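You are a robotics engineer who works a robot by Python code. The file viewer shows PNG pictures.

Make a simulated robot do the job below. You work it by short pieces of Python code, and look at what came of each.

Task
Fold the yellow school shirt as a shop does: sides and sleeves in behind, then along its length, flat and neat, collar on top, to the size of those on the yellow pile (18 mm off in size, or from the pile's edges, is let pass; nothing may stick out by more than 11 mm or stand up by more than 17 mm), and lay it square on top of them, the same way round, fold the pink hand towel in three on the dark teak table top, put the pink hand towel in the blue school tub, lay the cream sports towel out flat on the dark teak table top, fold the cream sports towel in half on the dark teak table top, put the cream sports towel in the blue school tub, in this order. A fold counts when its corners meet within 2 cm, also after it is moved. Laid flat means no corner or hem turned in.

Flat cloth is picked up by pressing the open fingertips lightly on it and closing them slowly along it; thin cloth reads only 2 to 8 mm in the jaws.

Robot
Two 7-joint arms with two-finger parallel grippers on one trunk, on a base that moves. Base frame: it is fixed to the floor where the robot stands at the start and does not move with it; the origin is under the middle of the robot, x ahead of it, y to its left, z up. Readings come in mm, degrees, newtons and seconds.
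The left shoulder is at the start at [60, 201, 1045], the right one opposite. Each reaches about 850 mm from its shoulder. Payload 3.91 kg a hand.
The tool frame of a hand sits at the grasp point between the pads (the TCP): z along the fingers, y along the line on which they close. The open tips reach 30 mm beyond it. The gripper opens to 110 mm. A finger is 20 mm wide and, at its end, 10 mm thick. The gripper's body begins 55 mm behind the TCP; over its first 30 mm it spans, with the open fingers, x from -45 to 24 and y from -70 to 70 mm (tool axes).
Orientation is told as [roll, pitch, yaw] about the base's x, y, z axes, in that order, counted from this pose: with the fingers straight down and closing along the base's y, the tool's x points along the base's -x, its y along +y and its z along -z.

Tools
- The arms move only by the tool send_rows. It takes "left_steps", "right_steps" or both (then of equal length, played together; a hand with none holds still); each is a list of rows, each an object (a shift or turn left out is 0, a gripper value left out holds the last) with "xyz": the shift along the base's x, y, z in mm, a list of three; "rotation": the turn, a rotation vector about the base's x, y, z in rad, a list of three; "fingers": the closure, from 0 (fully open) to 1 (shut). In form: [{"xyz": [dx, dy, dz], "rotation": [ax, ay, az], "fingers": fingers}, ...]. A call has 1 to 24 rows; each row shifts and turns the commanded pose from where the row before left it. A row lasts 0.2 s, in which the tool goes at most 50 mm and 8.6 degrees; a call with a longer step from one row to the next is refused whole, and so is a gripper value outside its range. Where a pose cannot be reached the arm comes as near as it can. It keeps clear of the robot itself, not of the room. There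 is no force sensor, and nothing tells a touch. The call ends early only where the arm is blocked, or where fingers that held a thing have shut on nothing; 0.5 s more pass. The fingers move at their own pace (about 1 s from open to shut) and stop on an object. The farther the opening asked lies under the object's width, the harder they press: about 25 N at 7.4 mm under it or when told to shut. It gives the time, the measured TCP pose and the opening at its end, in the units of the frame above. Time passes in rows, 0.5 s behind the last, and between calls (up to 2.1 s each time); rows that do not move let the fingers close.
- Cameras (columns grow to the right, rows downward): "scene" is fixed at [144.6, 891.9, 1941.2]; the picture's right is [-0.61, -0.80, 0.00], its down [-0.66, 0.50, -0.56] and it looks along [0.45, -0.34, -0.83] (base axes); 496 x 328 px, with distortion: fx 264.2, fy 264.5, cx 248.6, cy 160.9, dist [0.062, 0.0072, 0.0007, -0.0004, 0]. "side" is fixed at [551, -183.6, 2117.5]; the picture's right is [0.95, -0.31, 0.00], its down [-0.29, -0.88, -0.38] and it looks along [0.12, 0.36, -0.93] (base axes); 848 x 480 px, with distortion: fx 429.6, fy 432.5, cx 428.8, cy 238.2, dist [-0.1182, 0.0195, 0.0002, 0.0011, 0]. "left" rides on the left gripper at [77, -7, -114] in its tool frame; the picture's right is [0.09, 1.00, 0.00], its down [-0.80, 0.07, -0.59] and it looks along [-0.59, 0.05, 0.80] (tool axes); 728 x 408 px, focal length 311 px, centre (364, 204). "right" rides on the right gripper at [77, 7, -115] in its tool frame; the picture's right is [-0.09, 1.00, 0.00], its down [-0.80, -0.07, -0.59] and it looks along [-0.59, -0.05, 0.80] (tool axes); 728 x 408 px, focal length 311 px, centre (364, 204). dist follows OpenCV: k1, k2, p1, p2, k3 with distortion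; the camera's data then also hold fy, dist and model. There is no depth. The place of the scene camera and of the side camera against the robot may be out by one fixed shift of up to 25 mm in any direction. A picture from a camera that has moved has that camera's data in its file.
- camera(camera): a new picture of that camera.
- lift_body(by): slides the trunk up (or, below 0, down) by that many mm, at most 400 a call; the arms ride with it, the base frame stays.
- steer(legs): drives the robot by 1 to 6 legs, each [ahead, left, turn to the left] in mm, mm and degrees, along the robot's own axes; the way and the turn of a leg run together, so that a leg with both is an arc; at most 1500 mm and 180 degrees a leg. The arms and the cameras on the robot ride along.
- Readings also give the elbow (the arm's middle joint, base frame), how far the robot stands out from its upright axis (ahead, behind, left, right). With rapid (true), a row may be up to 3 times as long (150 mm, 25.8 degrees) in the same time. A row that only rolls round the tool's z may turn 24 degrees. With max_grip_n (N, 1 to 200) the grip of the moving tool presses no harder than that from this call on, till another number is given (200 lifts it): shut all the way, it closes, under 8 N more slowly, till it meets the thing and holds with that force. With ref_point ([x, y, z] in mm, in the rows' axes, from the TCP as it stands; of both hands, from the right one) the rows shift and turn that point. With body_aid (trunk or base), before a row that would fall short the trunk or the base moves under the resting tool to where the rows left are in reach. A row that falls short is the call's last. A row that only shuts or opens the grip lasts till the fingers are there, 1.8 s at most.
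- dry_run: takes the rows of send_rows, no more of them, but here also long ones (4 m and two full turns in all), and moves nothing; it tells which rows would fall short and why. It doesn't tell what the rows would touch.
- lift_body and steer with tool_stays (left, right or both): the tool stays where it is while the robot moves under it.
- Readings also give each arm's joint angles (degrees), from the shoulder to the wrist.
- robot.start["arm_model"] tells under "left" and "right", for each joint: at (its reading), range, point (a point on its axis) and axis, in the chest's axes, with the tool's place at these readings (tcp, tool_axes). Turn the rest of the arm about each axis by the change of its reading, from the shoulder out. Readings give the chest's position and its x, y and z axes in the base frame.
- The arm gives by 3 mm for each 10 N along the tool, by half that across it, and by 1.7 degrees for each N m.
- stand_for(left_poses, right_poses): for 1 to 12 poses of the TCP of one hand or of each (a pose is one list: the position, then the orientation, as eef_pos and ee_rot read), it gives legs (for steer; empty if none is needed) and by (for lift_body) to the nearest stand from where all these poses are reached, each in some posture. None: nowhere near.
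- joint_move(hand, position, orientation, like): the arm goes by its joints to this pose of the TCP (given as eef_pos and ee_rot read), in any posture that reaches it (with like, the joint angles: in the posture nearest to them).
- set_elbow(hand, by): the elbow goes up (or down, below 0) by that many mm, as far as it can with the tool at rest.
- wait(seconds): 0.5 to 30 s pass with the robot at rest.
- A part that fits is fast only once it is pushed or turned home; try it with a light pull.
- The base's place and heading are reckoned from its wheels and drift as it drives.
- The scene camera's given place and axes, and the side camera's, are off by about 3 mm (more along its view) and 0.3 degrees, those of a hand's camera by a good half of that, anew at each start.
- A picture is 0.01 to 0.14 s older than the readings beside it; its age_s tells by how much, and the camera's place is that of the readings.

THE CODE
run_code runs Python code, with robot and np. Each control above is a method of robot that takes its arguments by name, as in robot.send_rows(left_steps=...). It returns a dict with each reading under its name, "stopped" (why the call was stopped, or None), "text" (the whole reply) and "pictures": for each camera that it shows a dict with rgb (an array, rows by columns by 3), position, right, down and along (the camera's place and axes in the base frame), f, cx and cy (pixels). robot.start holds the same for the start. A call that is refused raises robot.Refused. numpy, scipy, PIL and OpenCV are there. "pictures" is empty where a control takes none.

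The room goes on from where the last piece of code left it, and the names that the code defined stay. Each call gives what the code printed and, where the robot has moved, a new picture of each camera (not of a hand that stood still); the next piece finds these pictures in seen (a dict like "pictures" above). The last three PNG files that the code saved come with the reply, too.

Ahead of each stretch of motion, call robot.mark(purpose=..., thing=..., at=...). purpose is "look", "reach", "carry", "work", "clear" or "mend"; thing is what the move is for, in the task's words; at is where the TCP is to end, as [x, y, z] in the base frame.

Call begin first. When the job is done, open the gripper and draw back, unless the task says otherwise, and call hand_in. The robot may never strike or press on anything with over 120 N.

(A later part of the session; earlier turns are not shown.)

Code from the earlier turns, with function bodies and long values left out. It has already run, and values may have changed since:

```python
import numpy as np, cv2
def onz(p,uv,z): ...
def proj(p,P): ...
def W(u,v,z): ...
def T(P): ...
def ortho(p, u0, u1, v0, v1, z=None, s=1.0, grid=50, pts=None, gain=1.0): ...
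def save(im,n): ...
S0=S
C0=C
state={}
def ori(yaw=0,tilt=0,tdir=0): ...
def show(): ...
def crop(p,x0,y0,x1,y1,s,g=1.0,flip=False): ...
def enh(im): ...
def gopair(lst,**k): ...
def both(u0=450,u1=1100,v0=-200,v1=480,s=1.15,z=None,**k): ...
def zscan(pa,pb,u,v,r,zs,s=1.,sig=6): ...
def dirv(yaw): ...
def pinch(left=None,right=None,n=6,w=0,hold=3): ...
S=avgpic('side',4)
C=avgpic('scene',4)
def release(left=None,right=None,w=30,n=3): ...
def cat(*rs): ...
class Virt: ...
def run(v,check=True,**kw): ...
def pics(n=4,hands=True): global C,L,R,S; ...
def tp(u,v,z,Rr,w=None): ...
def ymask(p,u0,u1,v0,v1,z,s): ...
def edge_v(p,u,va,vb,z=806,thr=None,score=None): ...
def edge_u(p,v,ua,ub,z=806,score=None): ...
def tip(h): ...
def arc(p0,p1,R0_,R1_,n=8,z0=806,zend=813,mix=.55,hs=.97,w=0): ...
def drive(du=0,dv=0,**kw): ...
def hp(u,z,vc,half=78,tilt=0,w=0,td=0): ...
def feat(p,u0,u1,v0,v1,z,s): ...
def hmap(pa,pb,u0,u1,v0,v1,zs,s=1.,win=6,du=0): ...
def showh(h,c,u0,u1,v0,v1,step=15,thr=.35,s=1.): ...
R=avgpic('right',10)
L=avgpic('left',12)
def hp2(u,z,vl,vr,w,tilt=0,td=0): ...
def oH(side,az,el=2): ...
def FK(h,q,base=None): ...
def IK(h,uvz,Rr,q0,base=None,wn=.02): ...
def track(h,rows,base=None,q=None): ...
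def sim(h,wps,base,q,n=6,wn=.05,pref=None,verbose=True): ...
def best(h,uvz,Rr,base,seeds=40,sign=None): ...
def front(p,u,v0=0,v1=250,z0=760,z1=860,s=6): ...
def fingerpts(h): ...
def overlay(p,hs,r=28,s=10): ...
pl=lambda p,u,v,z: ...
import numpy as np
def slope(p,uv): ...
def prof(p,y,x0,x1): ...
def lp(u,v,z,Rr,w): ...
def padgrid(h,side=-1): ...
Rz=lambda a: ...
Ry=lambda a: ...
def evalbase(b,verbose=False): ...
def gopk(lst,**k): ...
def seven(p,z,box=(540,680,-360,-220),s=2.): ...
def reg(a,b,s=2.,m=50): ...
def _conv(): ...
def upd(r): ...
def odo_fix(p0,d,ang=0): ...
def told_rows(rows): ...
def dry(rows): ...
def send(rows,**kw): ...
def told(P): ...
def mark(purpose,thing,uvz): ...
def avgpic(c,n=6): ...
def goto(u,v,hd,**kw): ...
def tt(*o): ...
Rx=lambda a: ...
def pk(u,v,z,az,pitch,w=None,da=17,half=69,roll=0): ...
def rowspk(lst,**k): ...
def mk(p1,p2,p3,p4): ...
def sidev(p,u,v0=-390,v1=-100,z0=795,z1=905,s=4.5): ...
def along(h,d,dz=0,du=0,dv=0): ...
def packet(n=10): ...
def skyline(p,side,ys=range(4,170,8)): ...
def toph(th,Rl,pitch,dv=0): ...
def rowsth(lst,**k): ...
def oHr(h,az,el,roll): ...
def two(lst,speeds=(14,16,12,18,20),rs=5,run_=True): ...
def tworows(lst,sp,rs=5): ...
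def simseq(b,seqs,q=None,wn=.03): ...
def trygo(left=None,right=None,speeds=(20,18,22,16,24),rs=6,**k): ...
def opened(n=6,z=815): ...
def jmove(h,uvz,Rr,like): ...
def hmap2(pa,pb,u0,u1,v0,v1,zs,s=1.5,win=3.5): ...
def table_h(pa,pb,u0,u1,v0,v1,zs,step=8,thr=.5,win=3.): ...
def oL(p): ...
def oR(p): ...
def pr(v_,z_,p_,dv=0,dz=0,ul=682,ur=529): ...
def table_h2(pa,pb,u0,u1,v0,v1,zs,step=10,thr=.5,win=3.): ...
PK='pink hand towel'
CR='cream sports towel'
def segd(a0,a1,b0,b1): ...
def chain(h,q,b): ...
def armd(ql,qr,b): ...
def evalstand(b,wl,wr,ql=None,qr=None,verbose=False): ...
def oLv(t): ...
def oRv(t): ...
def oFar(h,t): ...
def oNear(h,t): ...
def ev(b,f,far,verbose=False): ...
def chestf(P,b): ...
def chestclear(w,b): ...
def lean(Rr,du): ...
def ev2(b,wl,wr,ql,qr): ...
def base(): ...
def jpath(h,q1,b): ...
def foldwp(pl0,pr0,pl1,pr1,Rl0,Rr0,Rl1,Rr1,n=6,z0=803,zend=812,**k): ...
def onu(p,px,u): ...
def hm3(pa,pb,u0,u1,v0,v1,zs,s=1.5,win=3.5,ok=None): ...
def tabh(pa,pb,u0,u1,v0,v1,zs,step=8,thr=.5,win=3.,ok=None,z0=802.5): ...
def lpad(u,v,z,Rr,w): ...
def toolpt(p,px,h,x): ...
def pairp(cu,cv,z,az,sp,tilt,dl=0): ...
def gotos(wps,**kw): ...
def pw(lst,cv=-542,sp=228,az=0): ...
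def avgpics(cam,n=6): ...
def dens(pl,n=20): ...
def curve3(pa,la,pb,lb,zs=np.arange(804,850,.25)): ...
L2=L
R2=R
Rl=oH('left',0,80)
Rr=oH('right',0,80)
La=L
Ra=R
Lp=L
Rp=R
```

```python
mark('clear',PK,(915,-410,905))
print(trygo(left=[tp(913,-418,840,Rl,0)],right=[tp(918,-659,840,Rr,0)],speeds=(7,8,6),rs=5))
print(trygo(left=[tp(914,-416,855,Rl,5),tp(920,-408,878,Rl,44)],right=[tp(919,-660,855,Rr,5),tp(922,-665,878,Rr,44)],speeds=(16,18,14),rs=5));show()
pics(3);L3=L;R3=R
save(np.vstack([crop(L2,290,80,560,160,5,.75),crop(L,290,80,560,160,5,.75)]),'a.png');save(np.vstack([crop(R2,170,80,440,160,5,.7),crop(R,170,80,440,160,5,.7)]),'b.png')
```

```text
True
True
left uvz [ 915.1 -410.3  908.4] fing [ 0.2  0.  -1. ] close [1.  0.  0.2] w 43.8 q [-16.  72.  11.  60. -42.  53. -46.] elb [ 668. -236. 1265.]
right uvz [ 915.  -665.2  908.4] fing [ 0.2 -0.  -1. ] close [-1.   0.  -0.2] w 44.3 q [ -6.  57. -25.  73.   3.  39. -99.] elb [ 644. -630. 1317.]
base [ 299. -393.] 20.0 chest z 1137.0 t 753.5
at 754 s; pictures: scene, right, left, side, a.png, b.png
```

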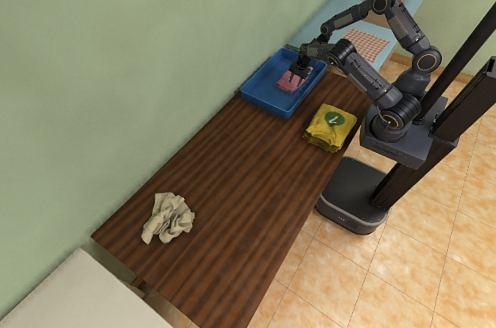

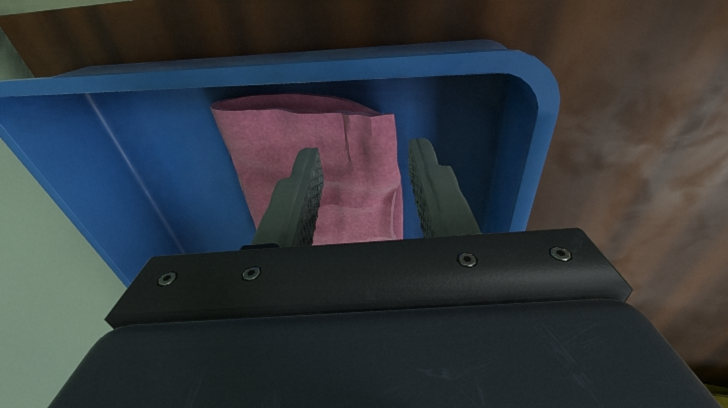

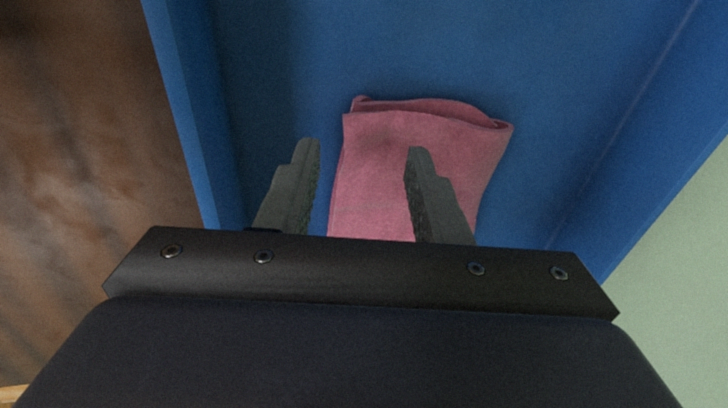

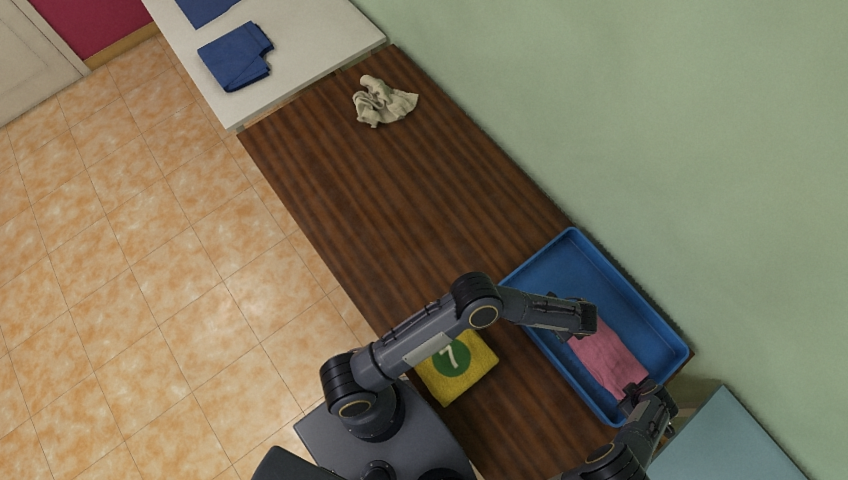

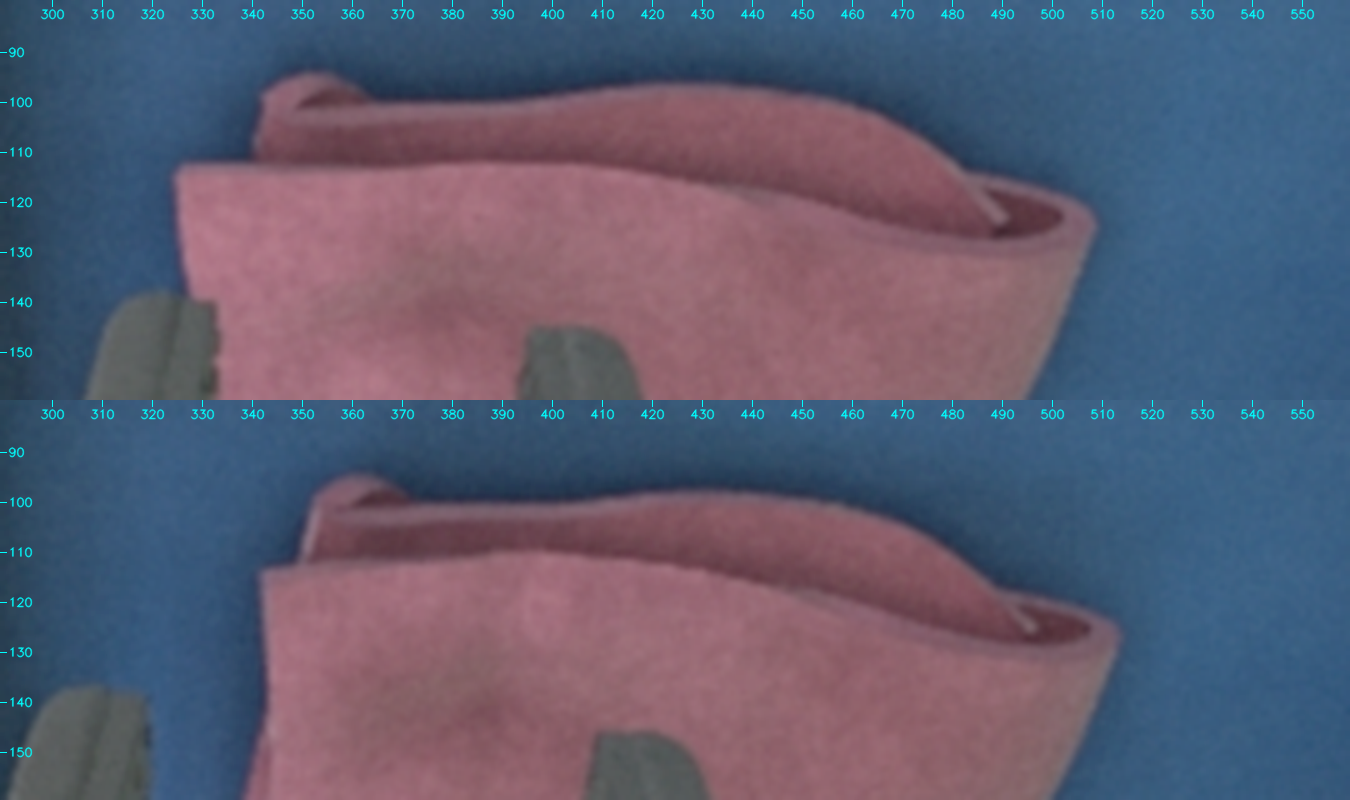

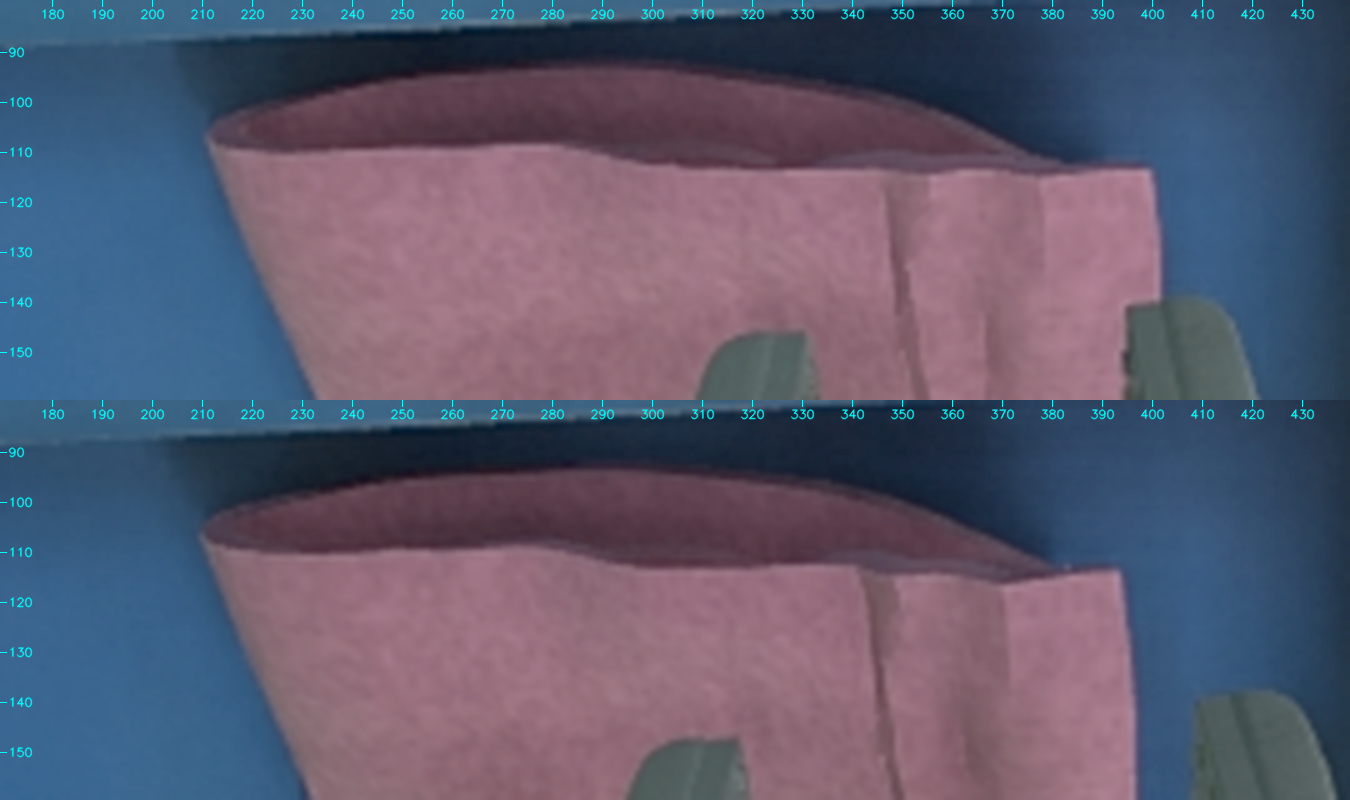

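```python
def drawpts(p,x0,y0,x1,y1,s,lines,g=.7):
    im=crop(p,x0,y0,x1,y1,s,g).copy()
    for ln,col in lines:
        q=proj(p,np.array([W(*a) for a in ln]));q=((q-[x0,y0]+.5)*s).astype(int)
        for a,b in zip(q[:-1],q[1:]): cv2.line(im,tuple(map(int,a)),tuple(map(int,b)),col,1,cv2.LINE_AA)
    return im
bu,bv=299,-393
lines=[([(bu+d,bv+80,z) for z in (250,500,802,1000)],c) for d,c in((0,(255,0,0)),(-100,(0,255,0)),(-200,(0,255,255)))]
lines+=[([(bu+250,bv+230,z),(bu-250,bv+230,z),(bu-250,bv-230,z),(bu+250,bv-230,z),(bu+250,bv+230,z)],(255,255,0)) for z in (250,)]
save(drawpts(C,300,40,496,250,5,lines),'a.png')
save(crop(C0,200,150,400,328,5,.6),'b.png')
```

```text
at 754 s; pictures: a.png, b.png
```

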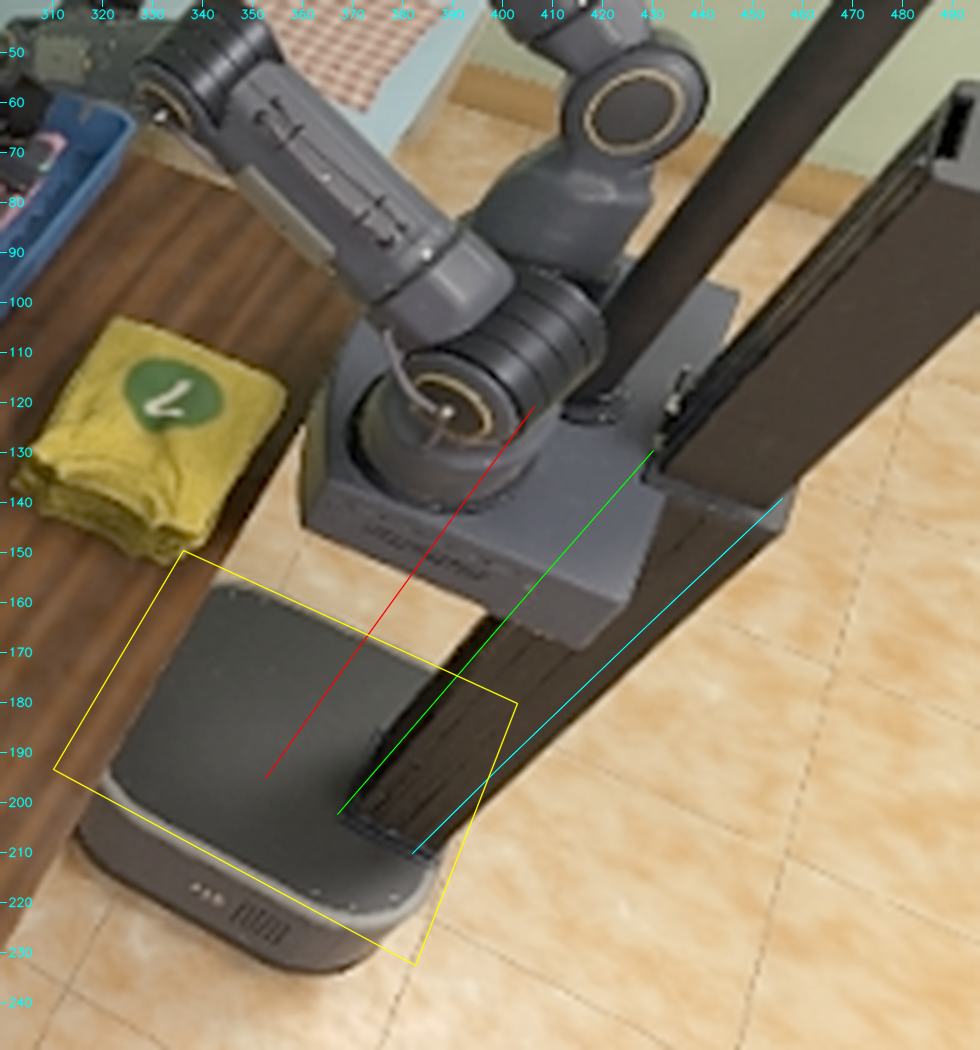

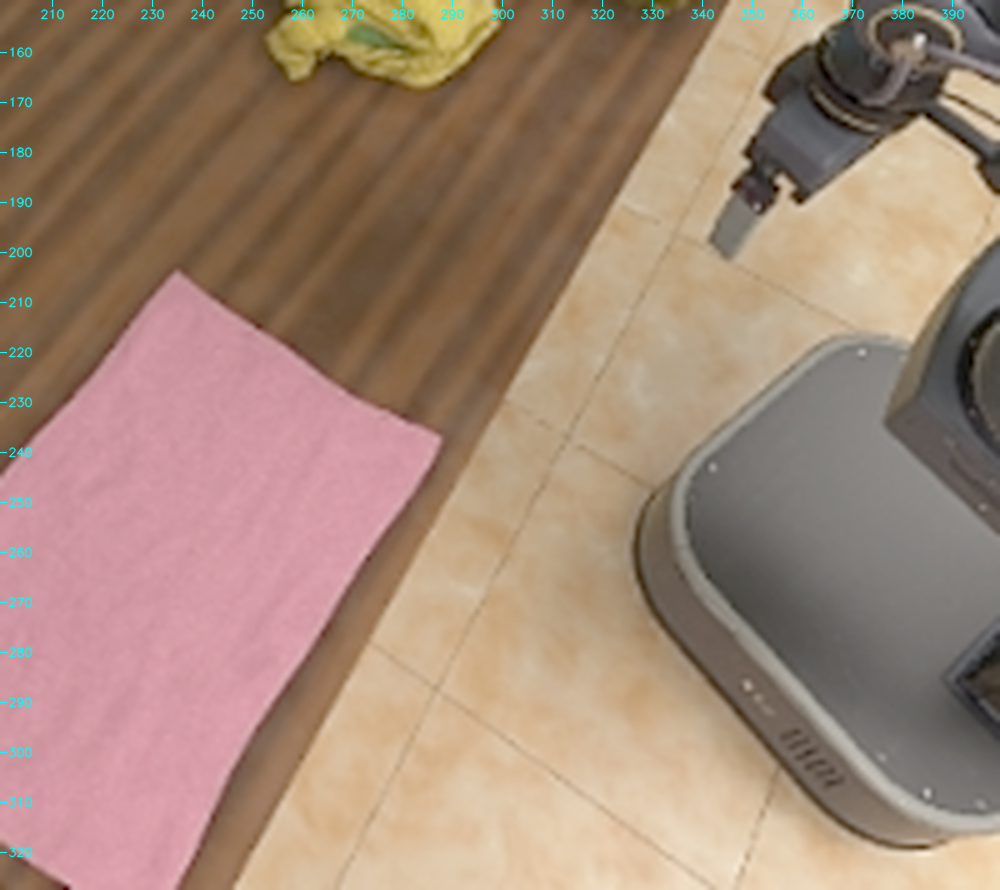

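```python
mark('reach',CR,(970,710,1015))
print(trygo(left=[tp(900,-370,930,oH('left',0,84),44),tp(819,-163,985,oH('left',0,90),44)],right=[tp(902,-625,930,oH('right',0,84),44),tp(819,-403,985,oH('right',0,90),44)],speeds=(42,38,34),rs=5))
r=gotos([(296,150,0),(450,480,0)]);print(r.get('stopped'),base());show()
pics(3)
save(ortho(L,820,1160,470,810,z=815,s=3,gain=1.1),'a.png');save(ortho(R,820,1160,470,810,z=815,s=3,gain=1.1),'b.png');save(ortho(S,860,1080,-710,-370,z=818,s=4,grid=20),'c.png')
```

```text
True
None (456.70820576417947, 490.2378605668535, 1135, 0.6000000000000014)
left uvz [ 975.1  722.4 1015.5] fing [ 0. -0. -1.] close [ 1.  0. -0.] w 43.8 q [  9.  38.  15.  88. -34.  60. -69.] elb [ 718.  818. 1376.]
right uvz [ 973.9  483.3 1015.3] fing [ 0. -0. -1.] close [-1.  0. -0.] w 44.3 q [-40.  54. -26.  79.   2.  58. -68.] elb [ 724.  387. 1386.]
base [457. 490.] 20.1 chest z 1137.1 t 761.9
at 762 s; pictures: scene, right, left, side, a.png, b.png, c.png
```

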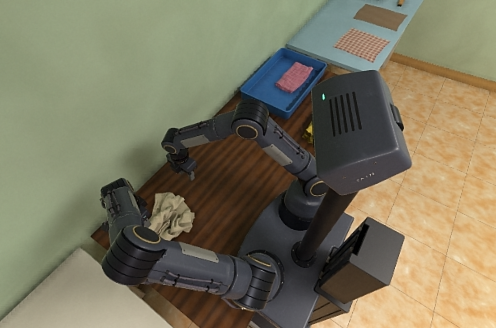

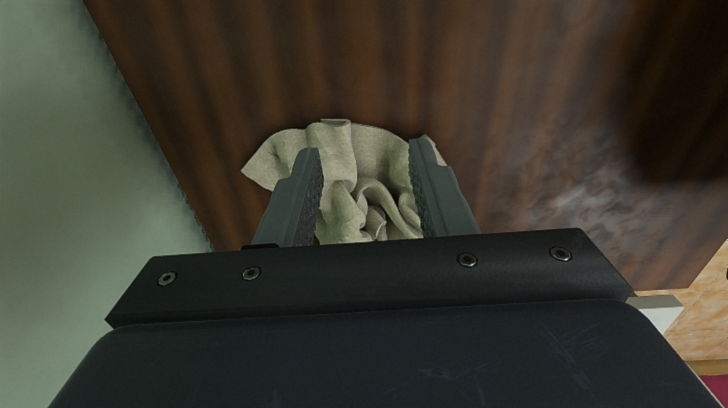

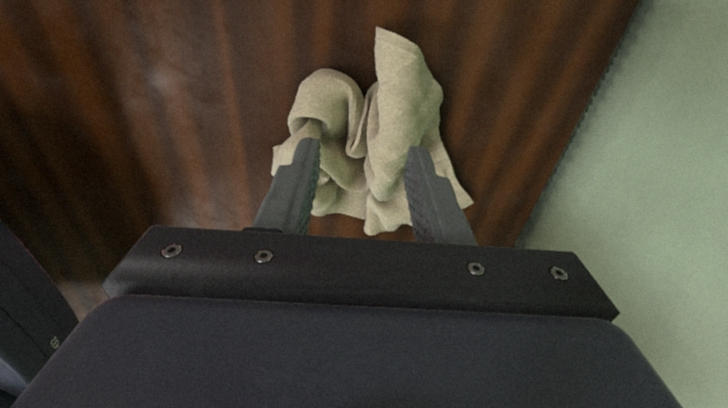

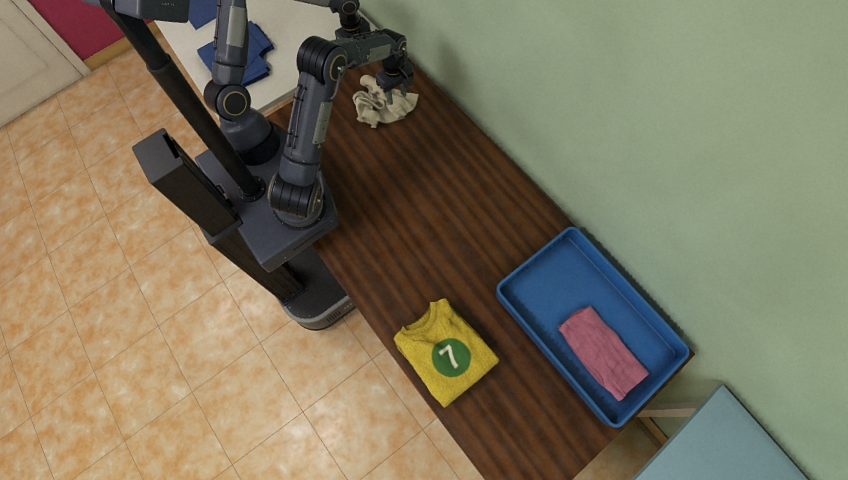

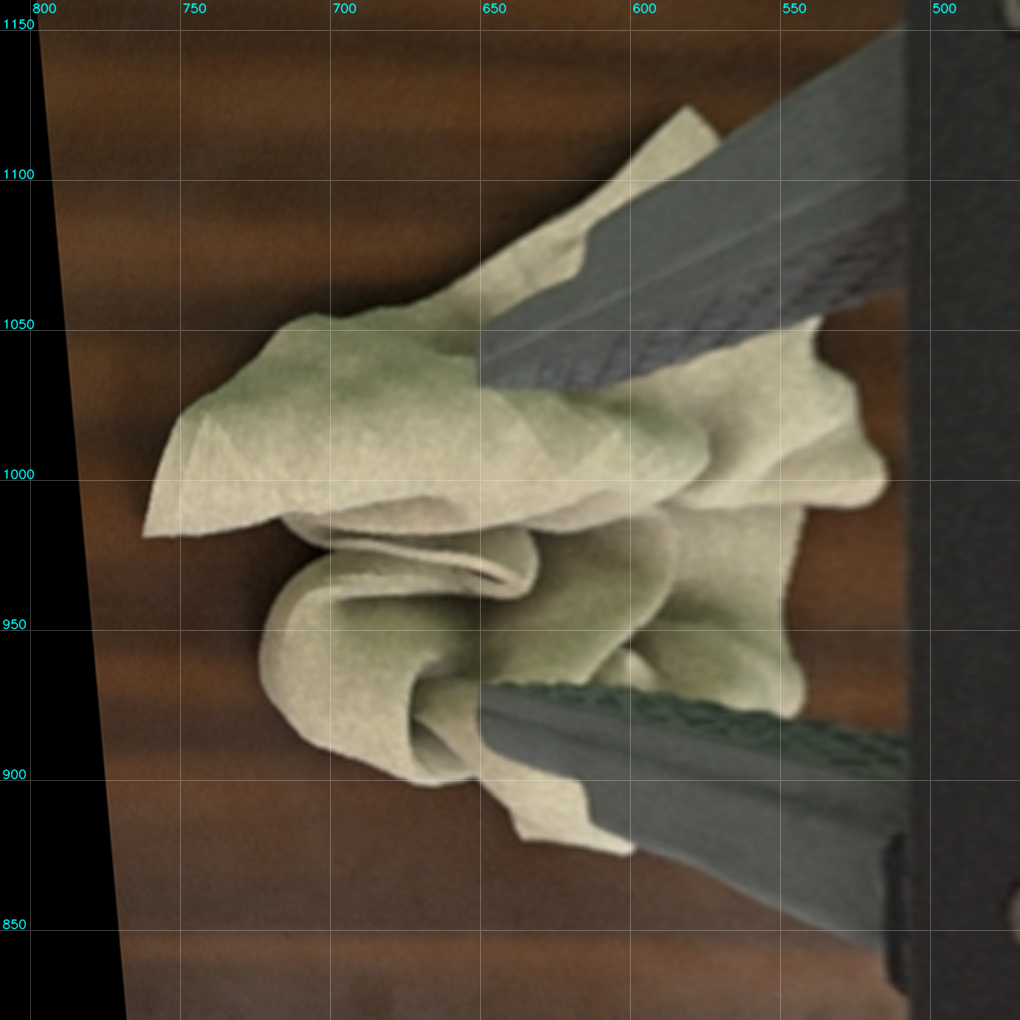

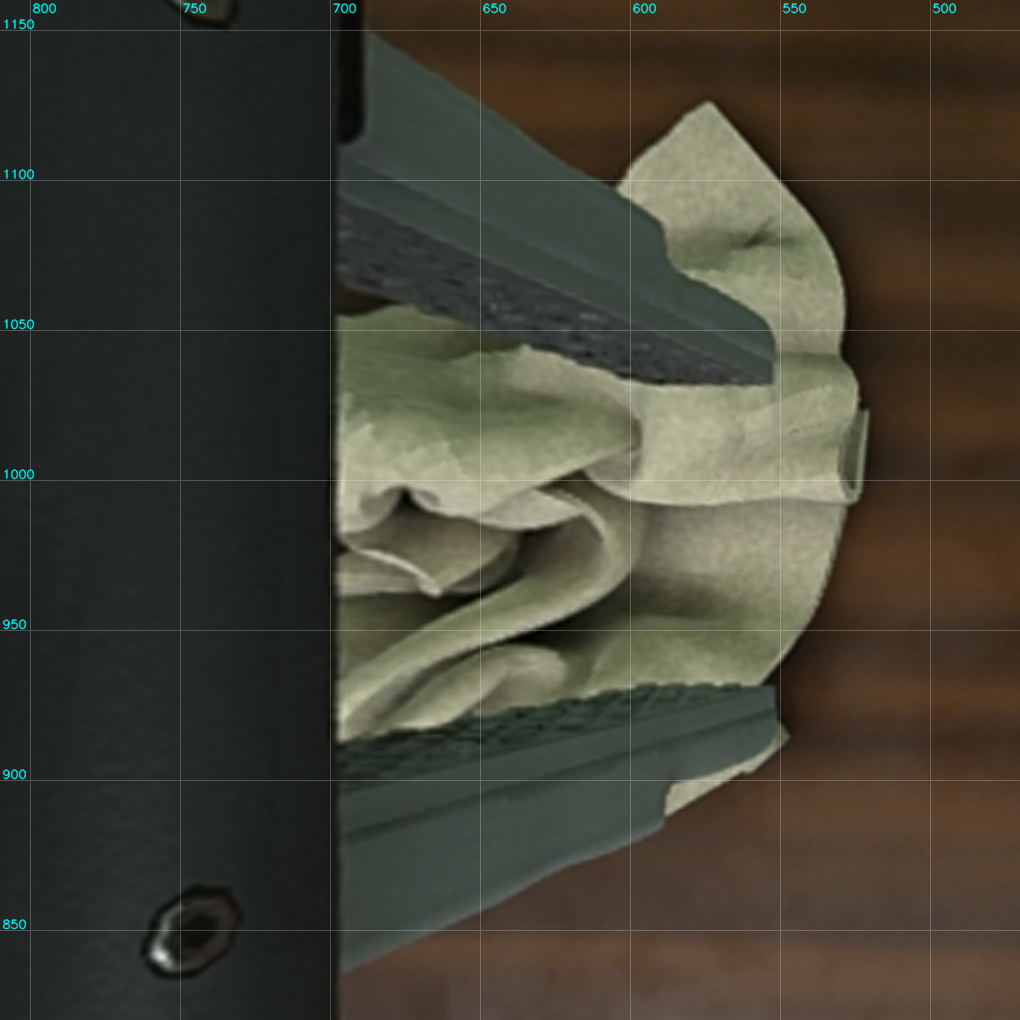

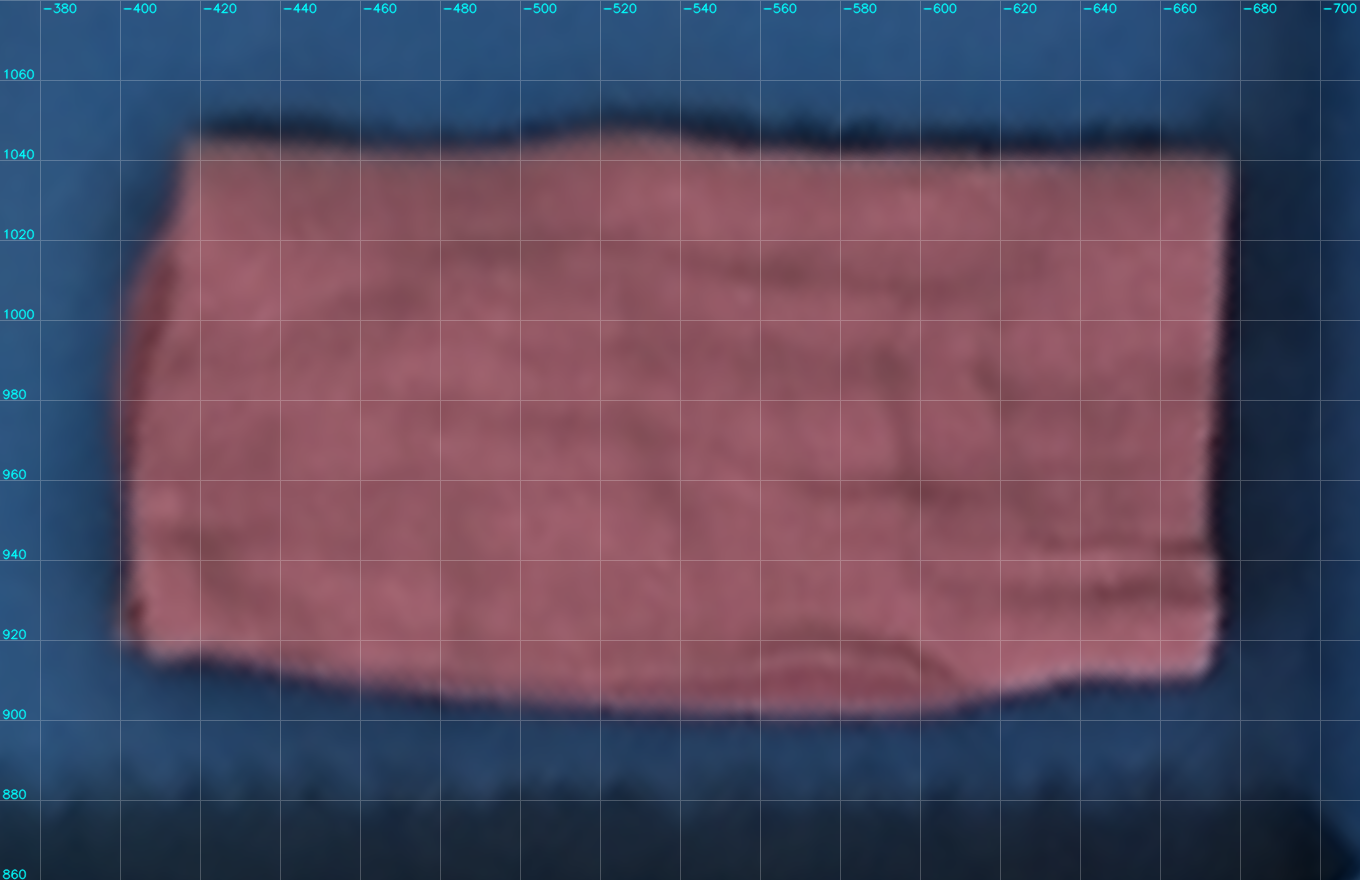

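```python
save(crop(L,260,15,490,245,5,.85),'a.png');save(crop(R,230,105,460,250,6,.85),'b.png')
print('A hands',tt((L,(473.5,203.5)),(R,(241.5,171))))
print('A fixed',tt((S0,(417.8,93.7)),(C0,(154.7,192.8))))
print(np.round(T(onz(S0,(417.8,93.7),805)),1),np.round(T(onz(C0,(154.7,192.8),805)),1))
a=ortho(S,560,1230,380,900,z=802,s=1.3,gain=1.6);b=ortho(L,560,1230,380,900,z=802,s=1.3,gain=1.6);c=ortho(R,560,1230,380,900,z=802,s=1.3,gain=1.6)
save(np.hstack([a,b,c]),'c.png')
```

```text
A hands (array([1127.4,  576.8,  810.8]), [0.2, 0.2])
A fixed (array([1116. ,  555.7,  818.6]), [1.0, 1.0])
[1121.8  564.9  805. ] [1125.6  552.8  805. ]
at 762 s; pictures: a.png, b.png
```

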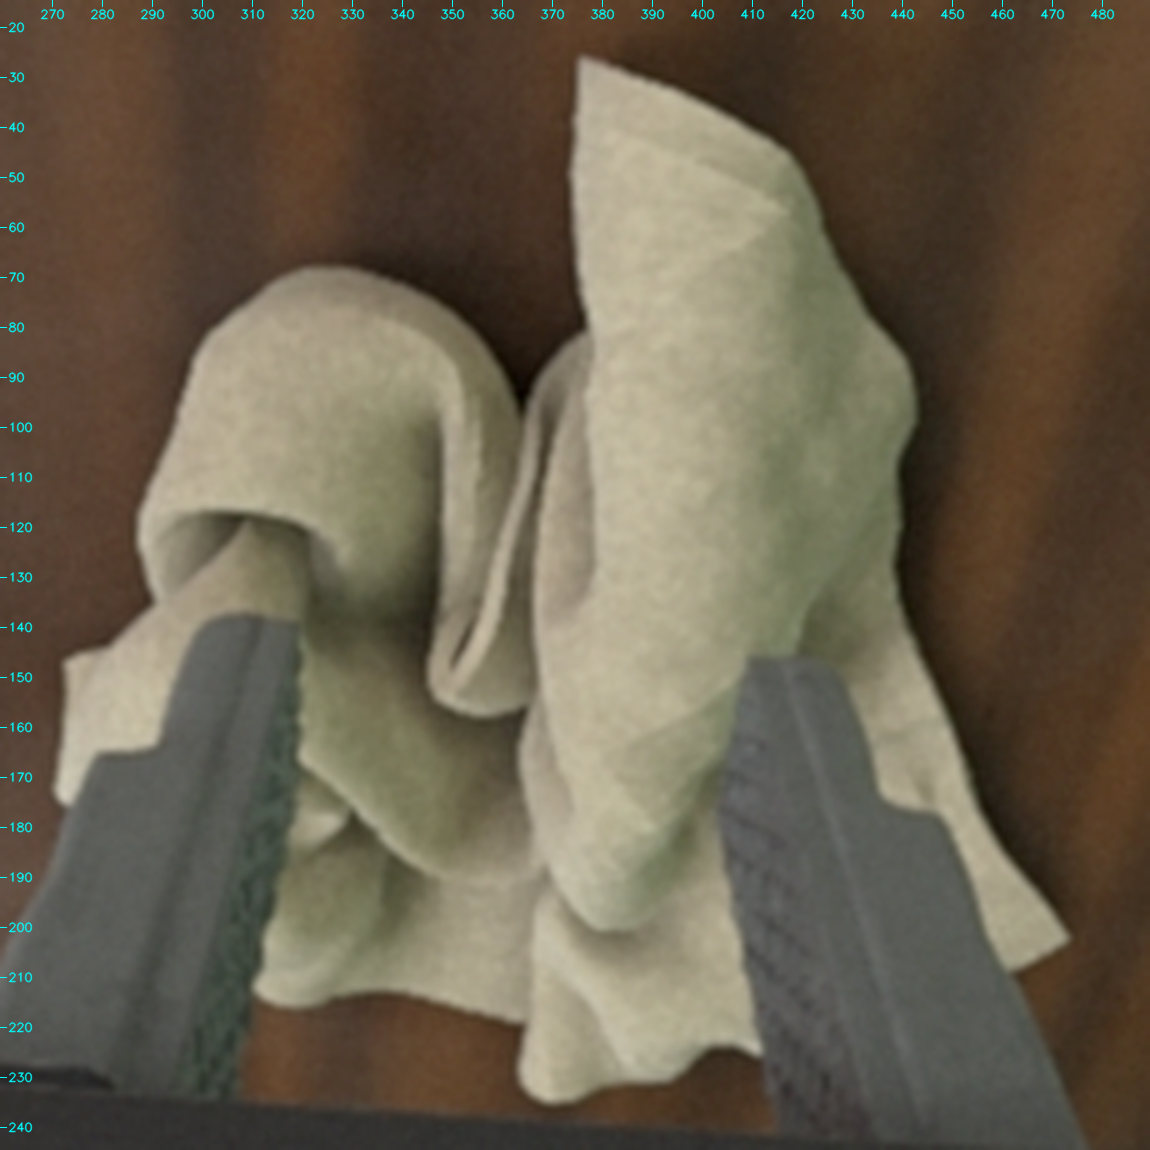

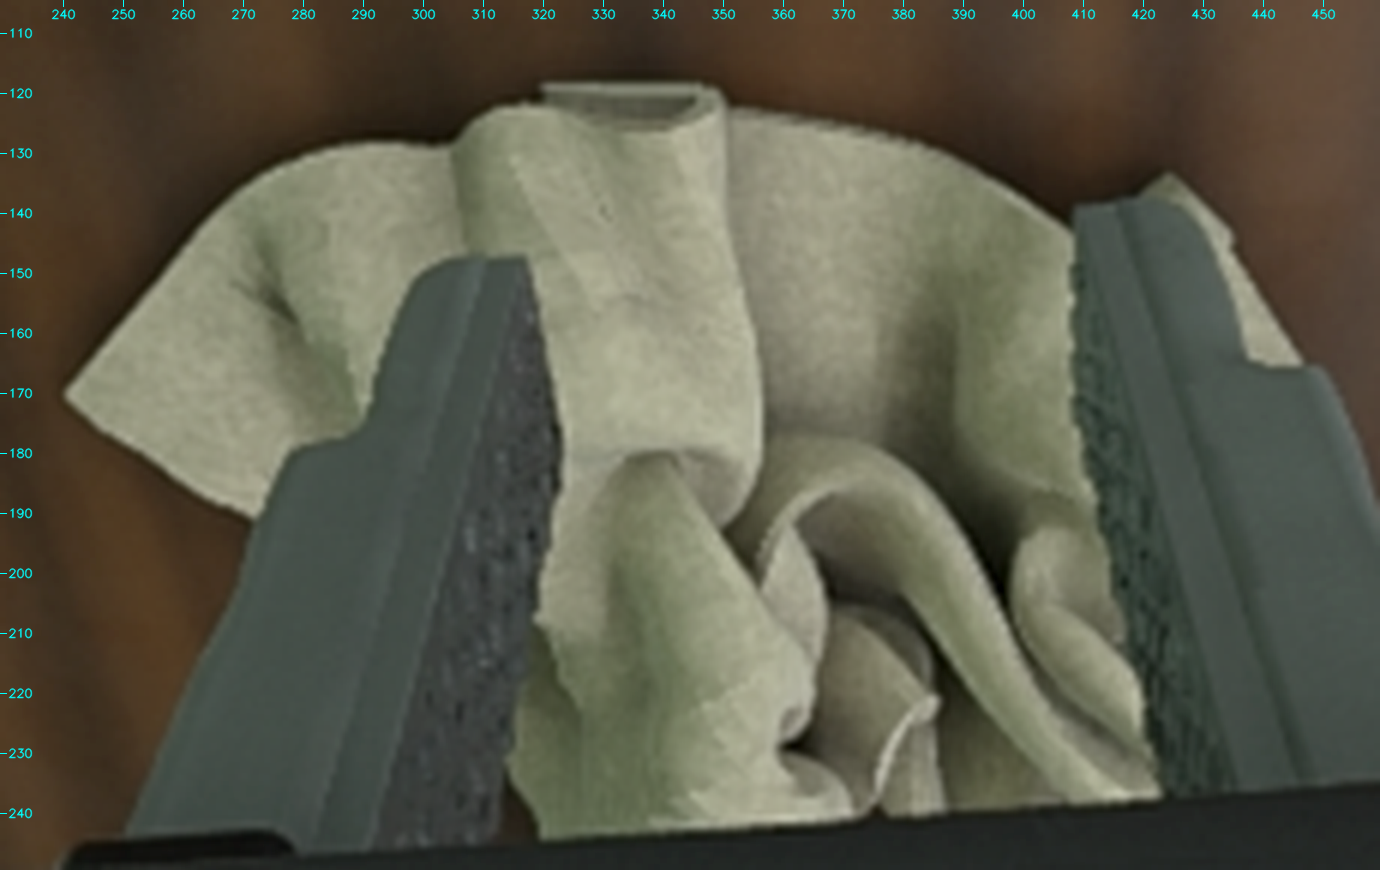

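```python
odo_fix((1100,570),(-6,-18),0)
pics(3)
a=ortho(C0,820,1230,460,900,z=802,s=1.3,gain=1.4);b=ortho(L,820,1230,460,900,z=802,s=1.3,gain=1.4);c=ortho(R,820,1230,460,900,z=802,s=1.3,gain=1.4)
save(np.hstack([a,b,c]),'a.png')
print('B',tt((L,(376,26.5)),(C0,(147.5,244))))
print('B2',tt((L,(417,45)),(C0,(140.7,236))))
print('B S',[np.round(T(onz(L,(376,26.5),z))) for z in (804,820,840,860)],[np.round(proj(S0,onz(L,(376,26.5),z)[None])[0],1) for z in (804,820,840,860)],[np.round(proj(C0,onz(L,(376,26.5),z)[None])[0],1) for z in (804,820,840,860)])
print('Cc',tt((L,(272.5,146.5)),(C0,(188,232))))
print('ridge end',tt((L,(381,200)),(R,(339,180))))
print('edge loop',tt((L,(347,153)),(R,(385,222))))
okc=lambda im:(im[...,1].astype(int)>70)&(im[...,1].astype(int)-im[...,2]>8)&(im[...,0].astype(int)-im[...,1]<25)
h_,c_=hm3(S0,C0,850,1140,490,790,np.arange(802,900,3),win=9,ok=okc)
print('    '+' '.join('%4d'%v for v in range(780,490,-15)))
for u in range(1130,850,-15): print('%4d'%u,' '.join(('%4d'%(h_[int((1140-u)*1.5),int((790-v)*1.5)]-802) if c_[int((1140-u)*1.5),int((790-v)*1.5)]>.4 else '   .') for v in range(780,490,-15)))
```

```text
B (array([976. , 742.2, 810.7]), [1.6, 1.6])
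B2 (array([1011.7,  734.6,  834.7]), [1.3, 1.3])
B S [array([976., 743., 804.]), array([975., 745., 820.]), array([975., 747., 840.]), array([974., 750., 860.])] [array([360.6,  84.1]), array([359.6,  81. ]), array([358.3,  77.1]), array([357.1,  73.1])] [array([147.6, 245. ]), array([146.2, 244.3]), array([144.3, 243.4]), array([142.4, 242.5])]
Cc (array([871.6, 612.2, 804.3]), [0.7, 0.7])
ridge end (array([1003.1,  568.4,  832. ]), [2.3, 2.3])
edge loop (array([957.2, 629.5, 837.4]), [0.2, 0.2])
     780  765  750  735  720  705  690  675  660  645  630  615  600  585  570  555  540  525  510  495
1130    .    .    .    .    .    .    .    .    .    .    .    .    .    .    .    .    .    .    .    .
1115    .    .    .    .    .    .    .    .    .    .    .    .    .    .    .   12    .    .    .    .
1100    .    .    .    .    .    .    .    .    .    .    .    .    .    .   15   12    .    .    .    .
1085    .    .    .    .    .    .    .    .    .    .    .    .    3   15   15   12    9    .    .    .
1070    .    .    .    .    .    .    .    .    .    .    .   15   15   15   15   54   12   12    .    .
1055    .    .    .    .    .    .    .    .    .    3   15   15   18   18   24   33   33   12    .    .
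1040    .    .    .    .    .    .   27   27   24   12    .    .    .   30   33   36   36   12    .    .
1025    .    .    .    .   18   27   27   48   57   57    .    .   36   36   36   42   96    9   15    .
1010    .    .    .   24   45   39   30   45   69   69    .    .   48   39   36    .    .   15   18    .
 995    .    .    .   42   42   42   42   51   69   69   72    .   48   48   39   39    9   30   30    .
 980    .    .    .    0   12    .    9   42   30   39    .    .   39   36   33   24    6    6   30    .
 965    .    .    .    .   45   57   48   15   30   39   39    .    6   39   33   27    6    6    .    .
 950    .    .    .    .    .    .   24   30   42   42    .    .   39   33   12   12   12    9    .    .
 935    .    .    .    .    .    .   27    .   66   78   87   57   57   27   12   18   21    .    .    .
 920    .    .    .    .    .    .   24    .   72   54   63   60   57   51    .   24   24    .    .    .
 905    .    .    .    .    .    .    .   33   18   21   63   63   48   48   27    3    6    .    .    .
 890    .    .    .    .    .    .    .    .    .   75   30    .   48   48   27   30    .    .    .    .
 875    .    .    .    .    .    .    .    .    .    .    .    .    9   18    .   75    .    .    .    .
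 860    .    .    .    .    .    .    .    .    .    .    .    .    .    .   90    .    .    .    .    .
at 762 s; pictures: a.png
```

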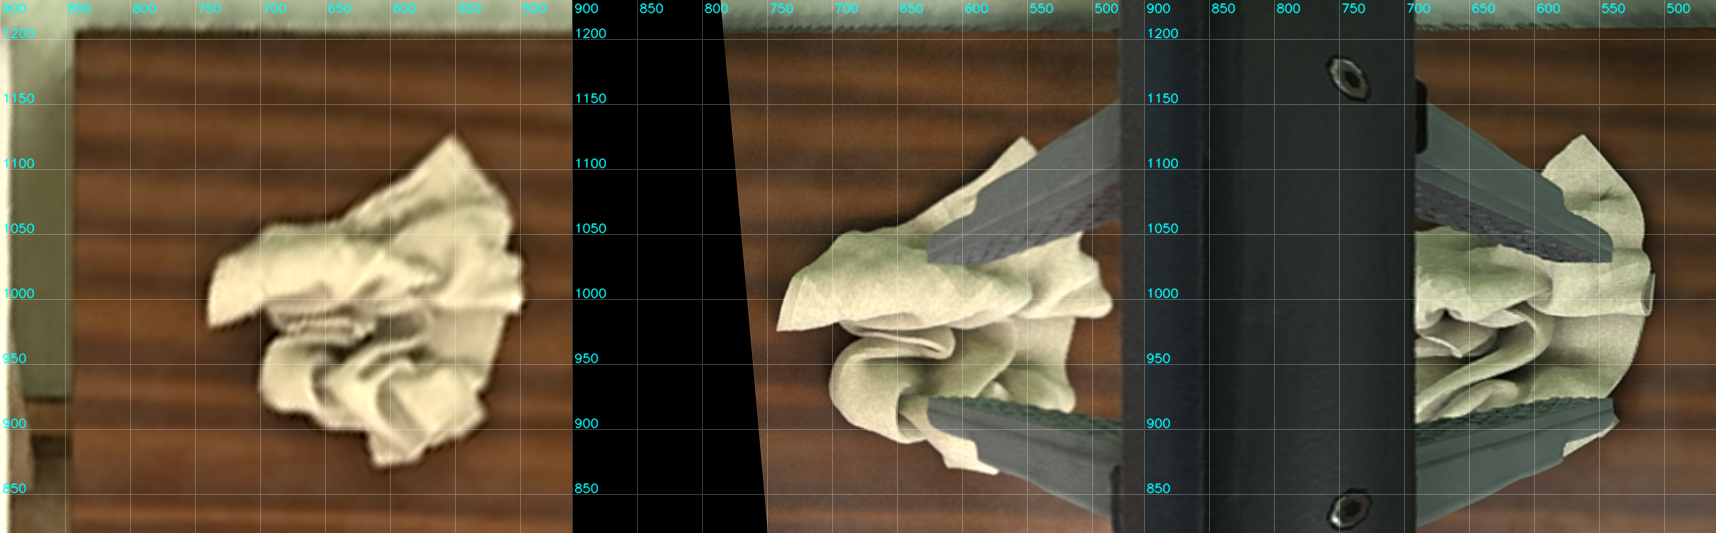

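```python
b=(505,500,1135,0)
RA=ori(133);RB=ori(-12)
wl=[tp(985,738,900,RB,40),tp(992,738,802,RB,36)];wr=[tp(1102,563,900,RA,36),tp(1102,563,802,RA,36)]
ql=np.array(state['left_joint angles']);qr=np.array(state['right_joint angles'])
evalstand(b,wl,wr,ql,qr,True)
mark('reach',CR,(1102,563,833))
r=drive(505-base()[0],500-base()[1]);print(r.get('stopped'),base())
print(trygo(left=[tp(985,738,895,RB,40)],right=[tp(1100,560,890,RA,36)],speeds=(36,32,40),rs=8));show()
L1=L;R1=R
pics(3)
save(ortho(L,930,1130,590,790,z=812,s=4.5,grid=20,gain=1.1),'a.png');save(ortho(R,980,1180,480,680,z=808,s=4.5,grid=20,gain=1.1),'b.png')
```

```text
[985. 738. 930.] [ -3.  42. -11.  99. -20.  39.  -2.] [1102.  563.  930.] [ -31.   78.  -16.   45.   -3.   66. -106.] (np.float64(0.0), 209, 45, 98) (np.int64(2), np.int64(2))
[992. 738. 832.] [  0.  56. -12.  95. -21.  29.  -1.] [1102.  563.  832.] [ -27.   88.  -15.   42.   -3.   59. -106.] (np.float64(0.0), 206, 41, 94) (np.int64(2), np.int64(2))
STOPPED: stopped in leg 1: the robot was blocked (the scanner: something stands in the base's way); the commanded pose is now the measured one
stopped in leg 1: the robot was blocked (the scanner: something stands in the base's way); the commanded pose is now the measured one (481.0361285225519, 492.08772457551095, 1135, 0.1999999999999993)
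True
left uvz [985.7 736.3 926. ] fing [ 0. -0. -1.] close [ 0.2  1.  -0. ] w 40.8 q [  1.  44.  -6.  94. -24.  42.   0.] elb [ 777.  781. 1364.]
right uvz [1098.9  559.3  919.9] fing [ 0. -0. -1.] close [-0.7 -0.7 -0. ] w 35.4 q [ -28.   81.  -13.   39.   -6.   68. -104.] elb [ 838.  422. 1240.]
base [481. 492.] 19.7 chest z 1137.1 t 768.1
at 768 s; pictures: scene, right, left, side, a.png, b.png
```

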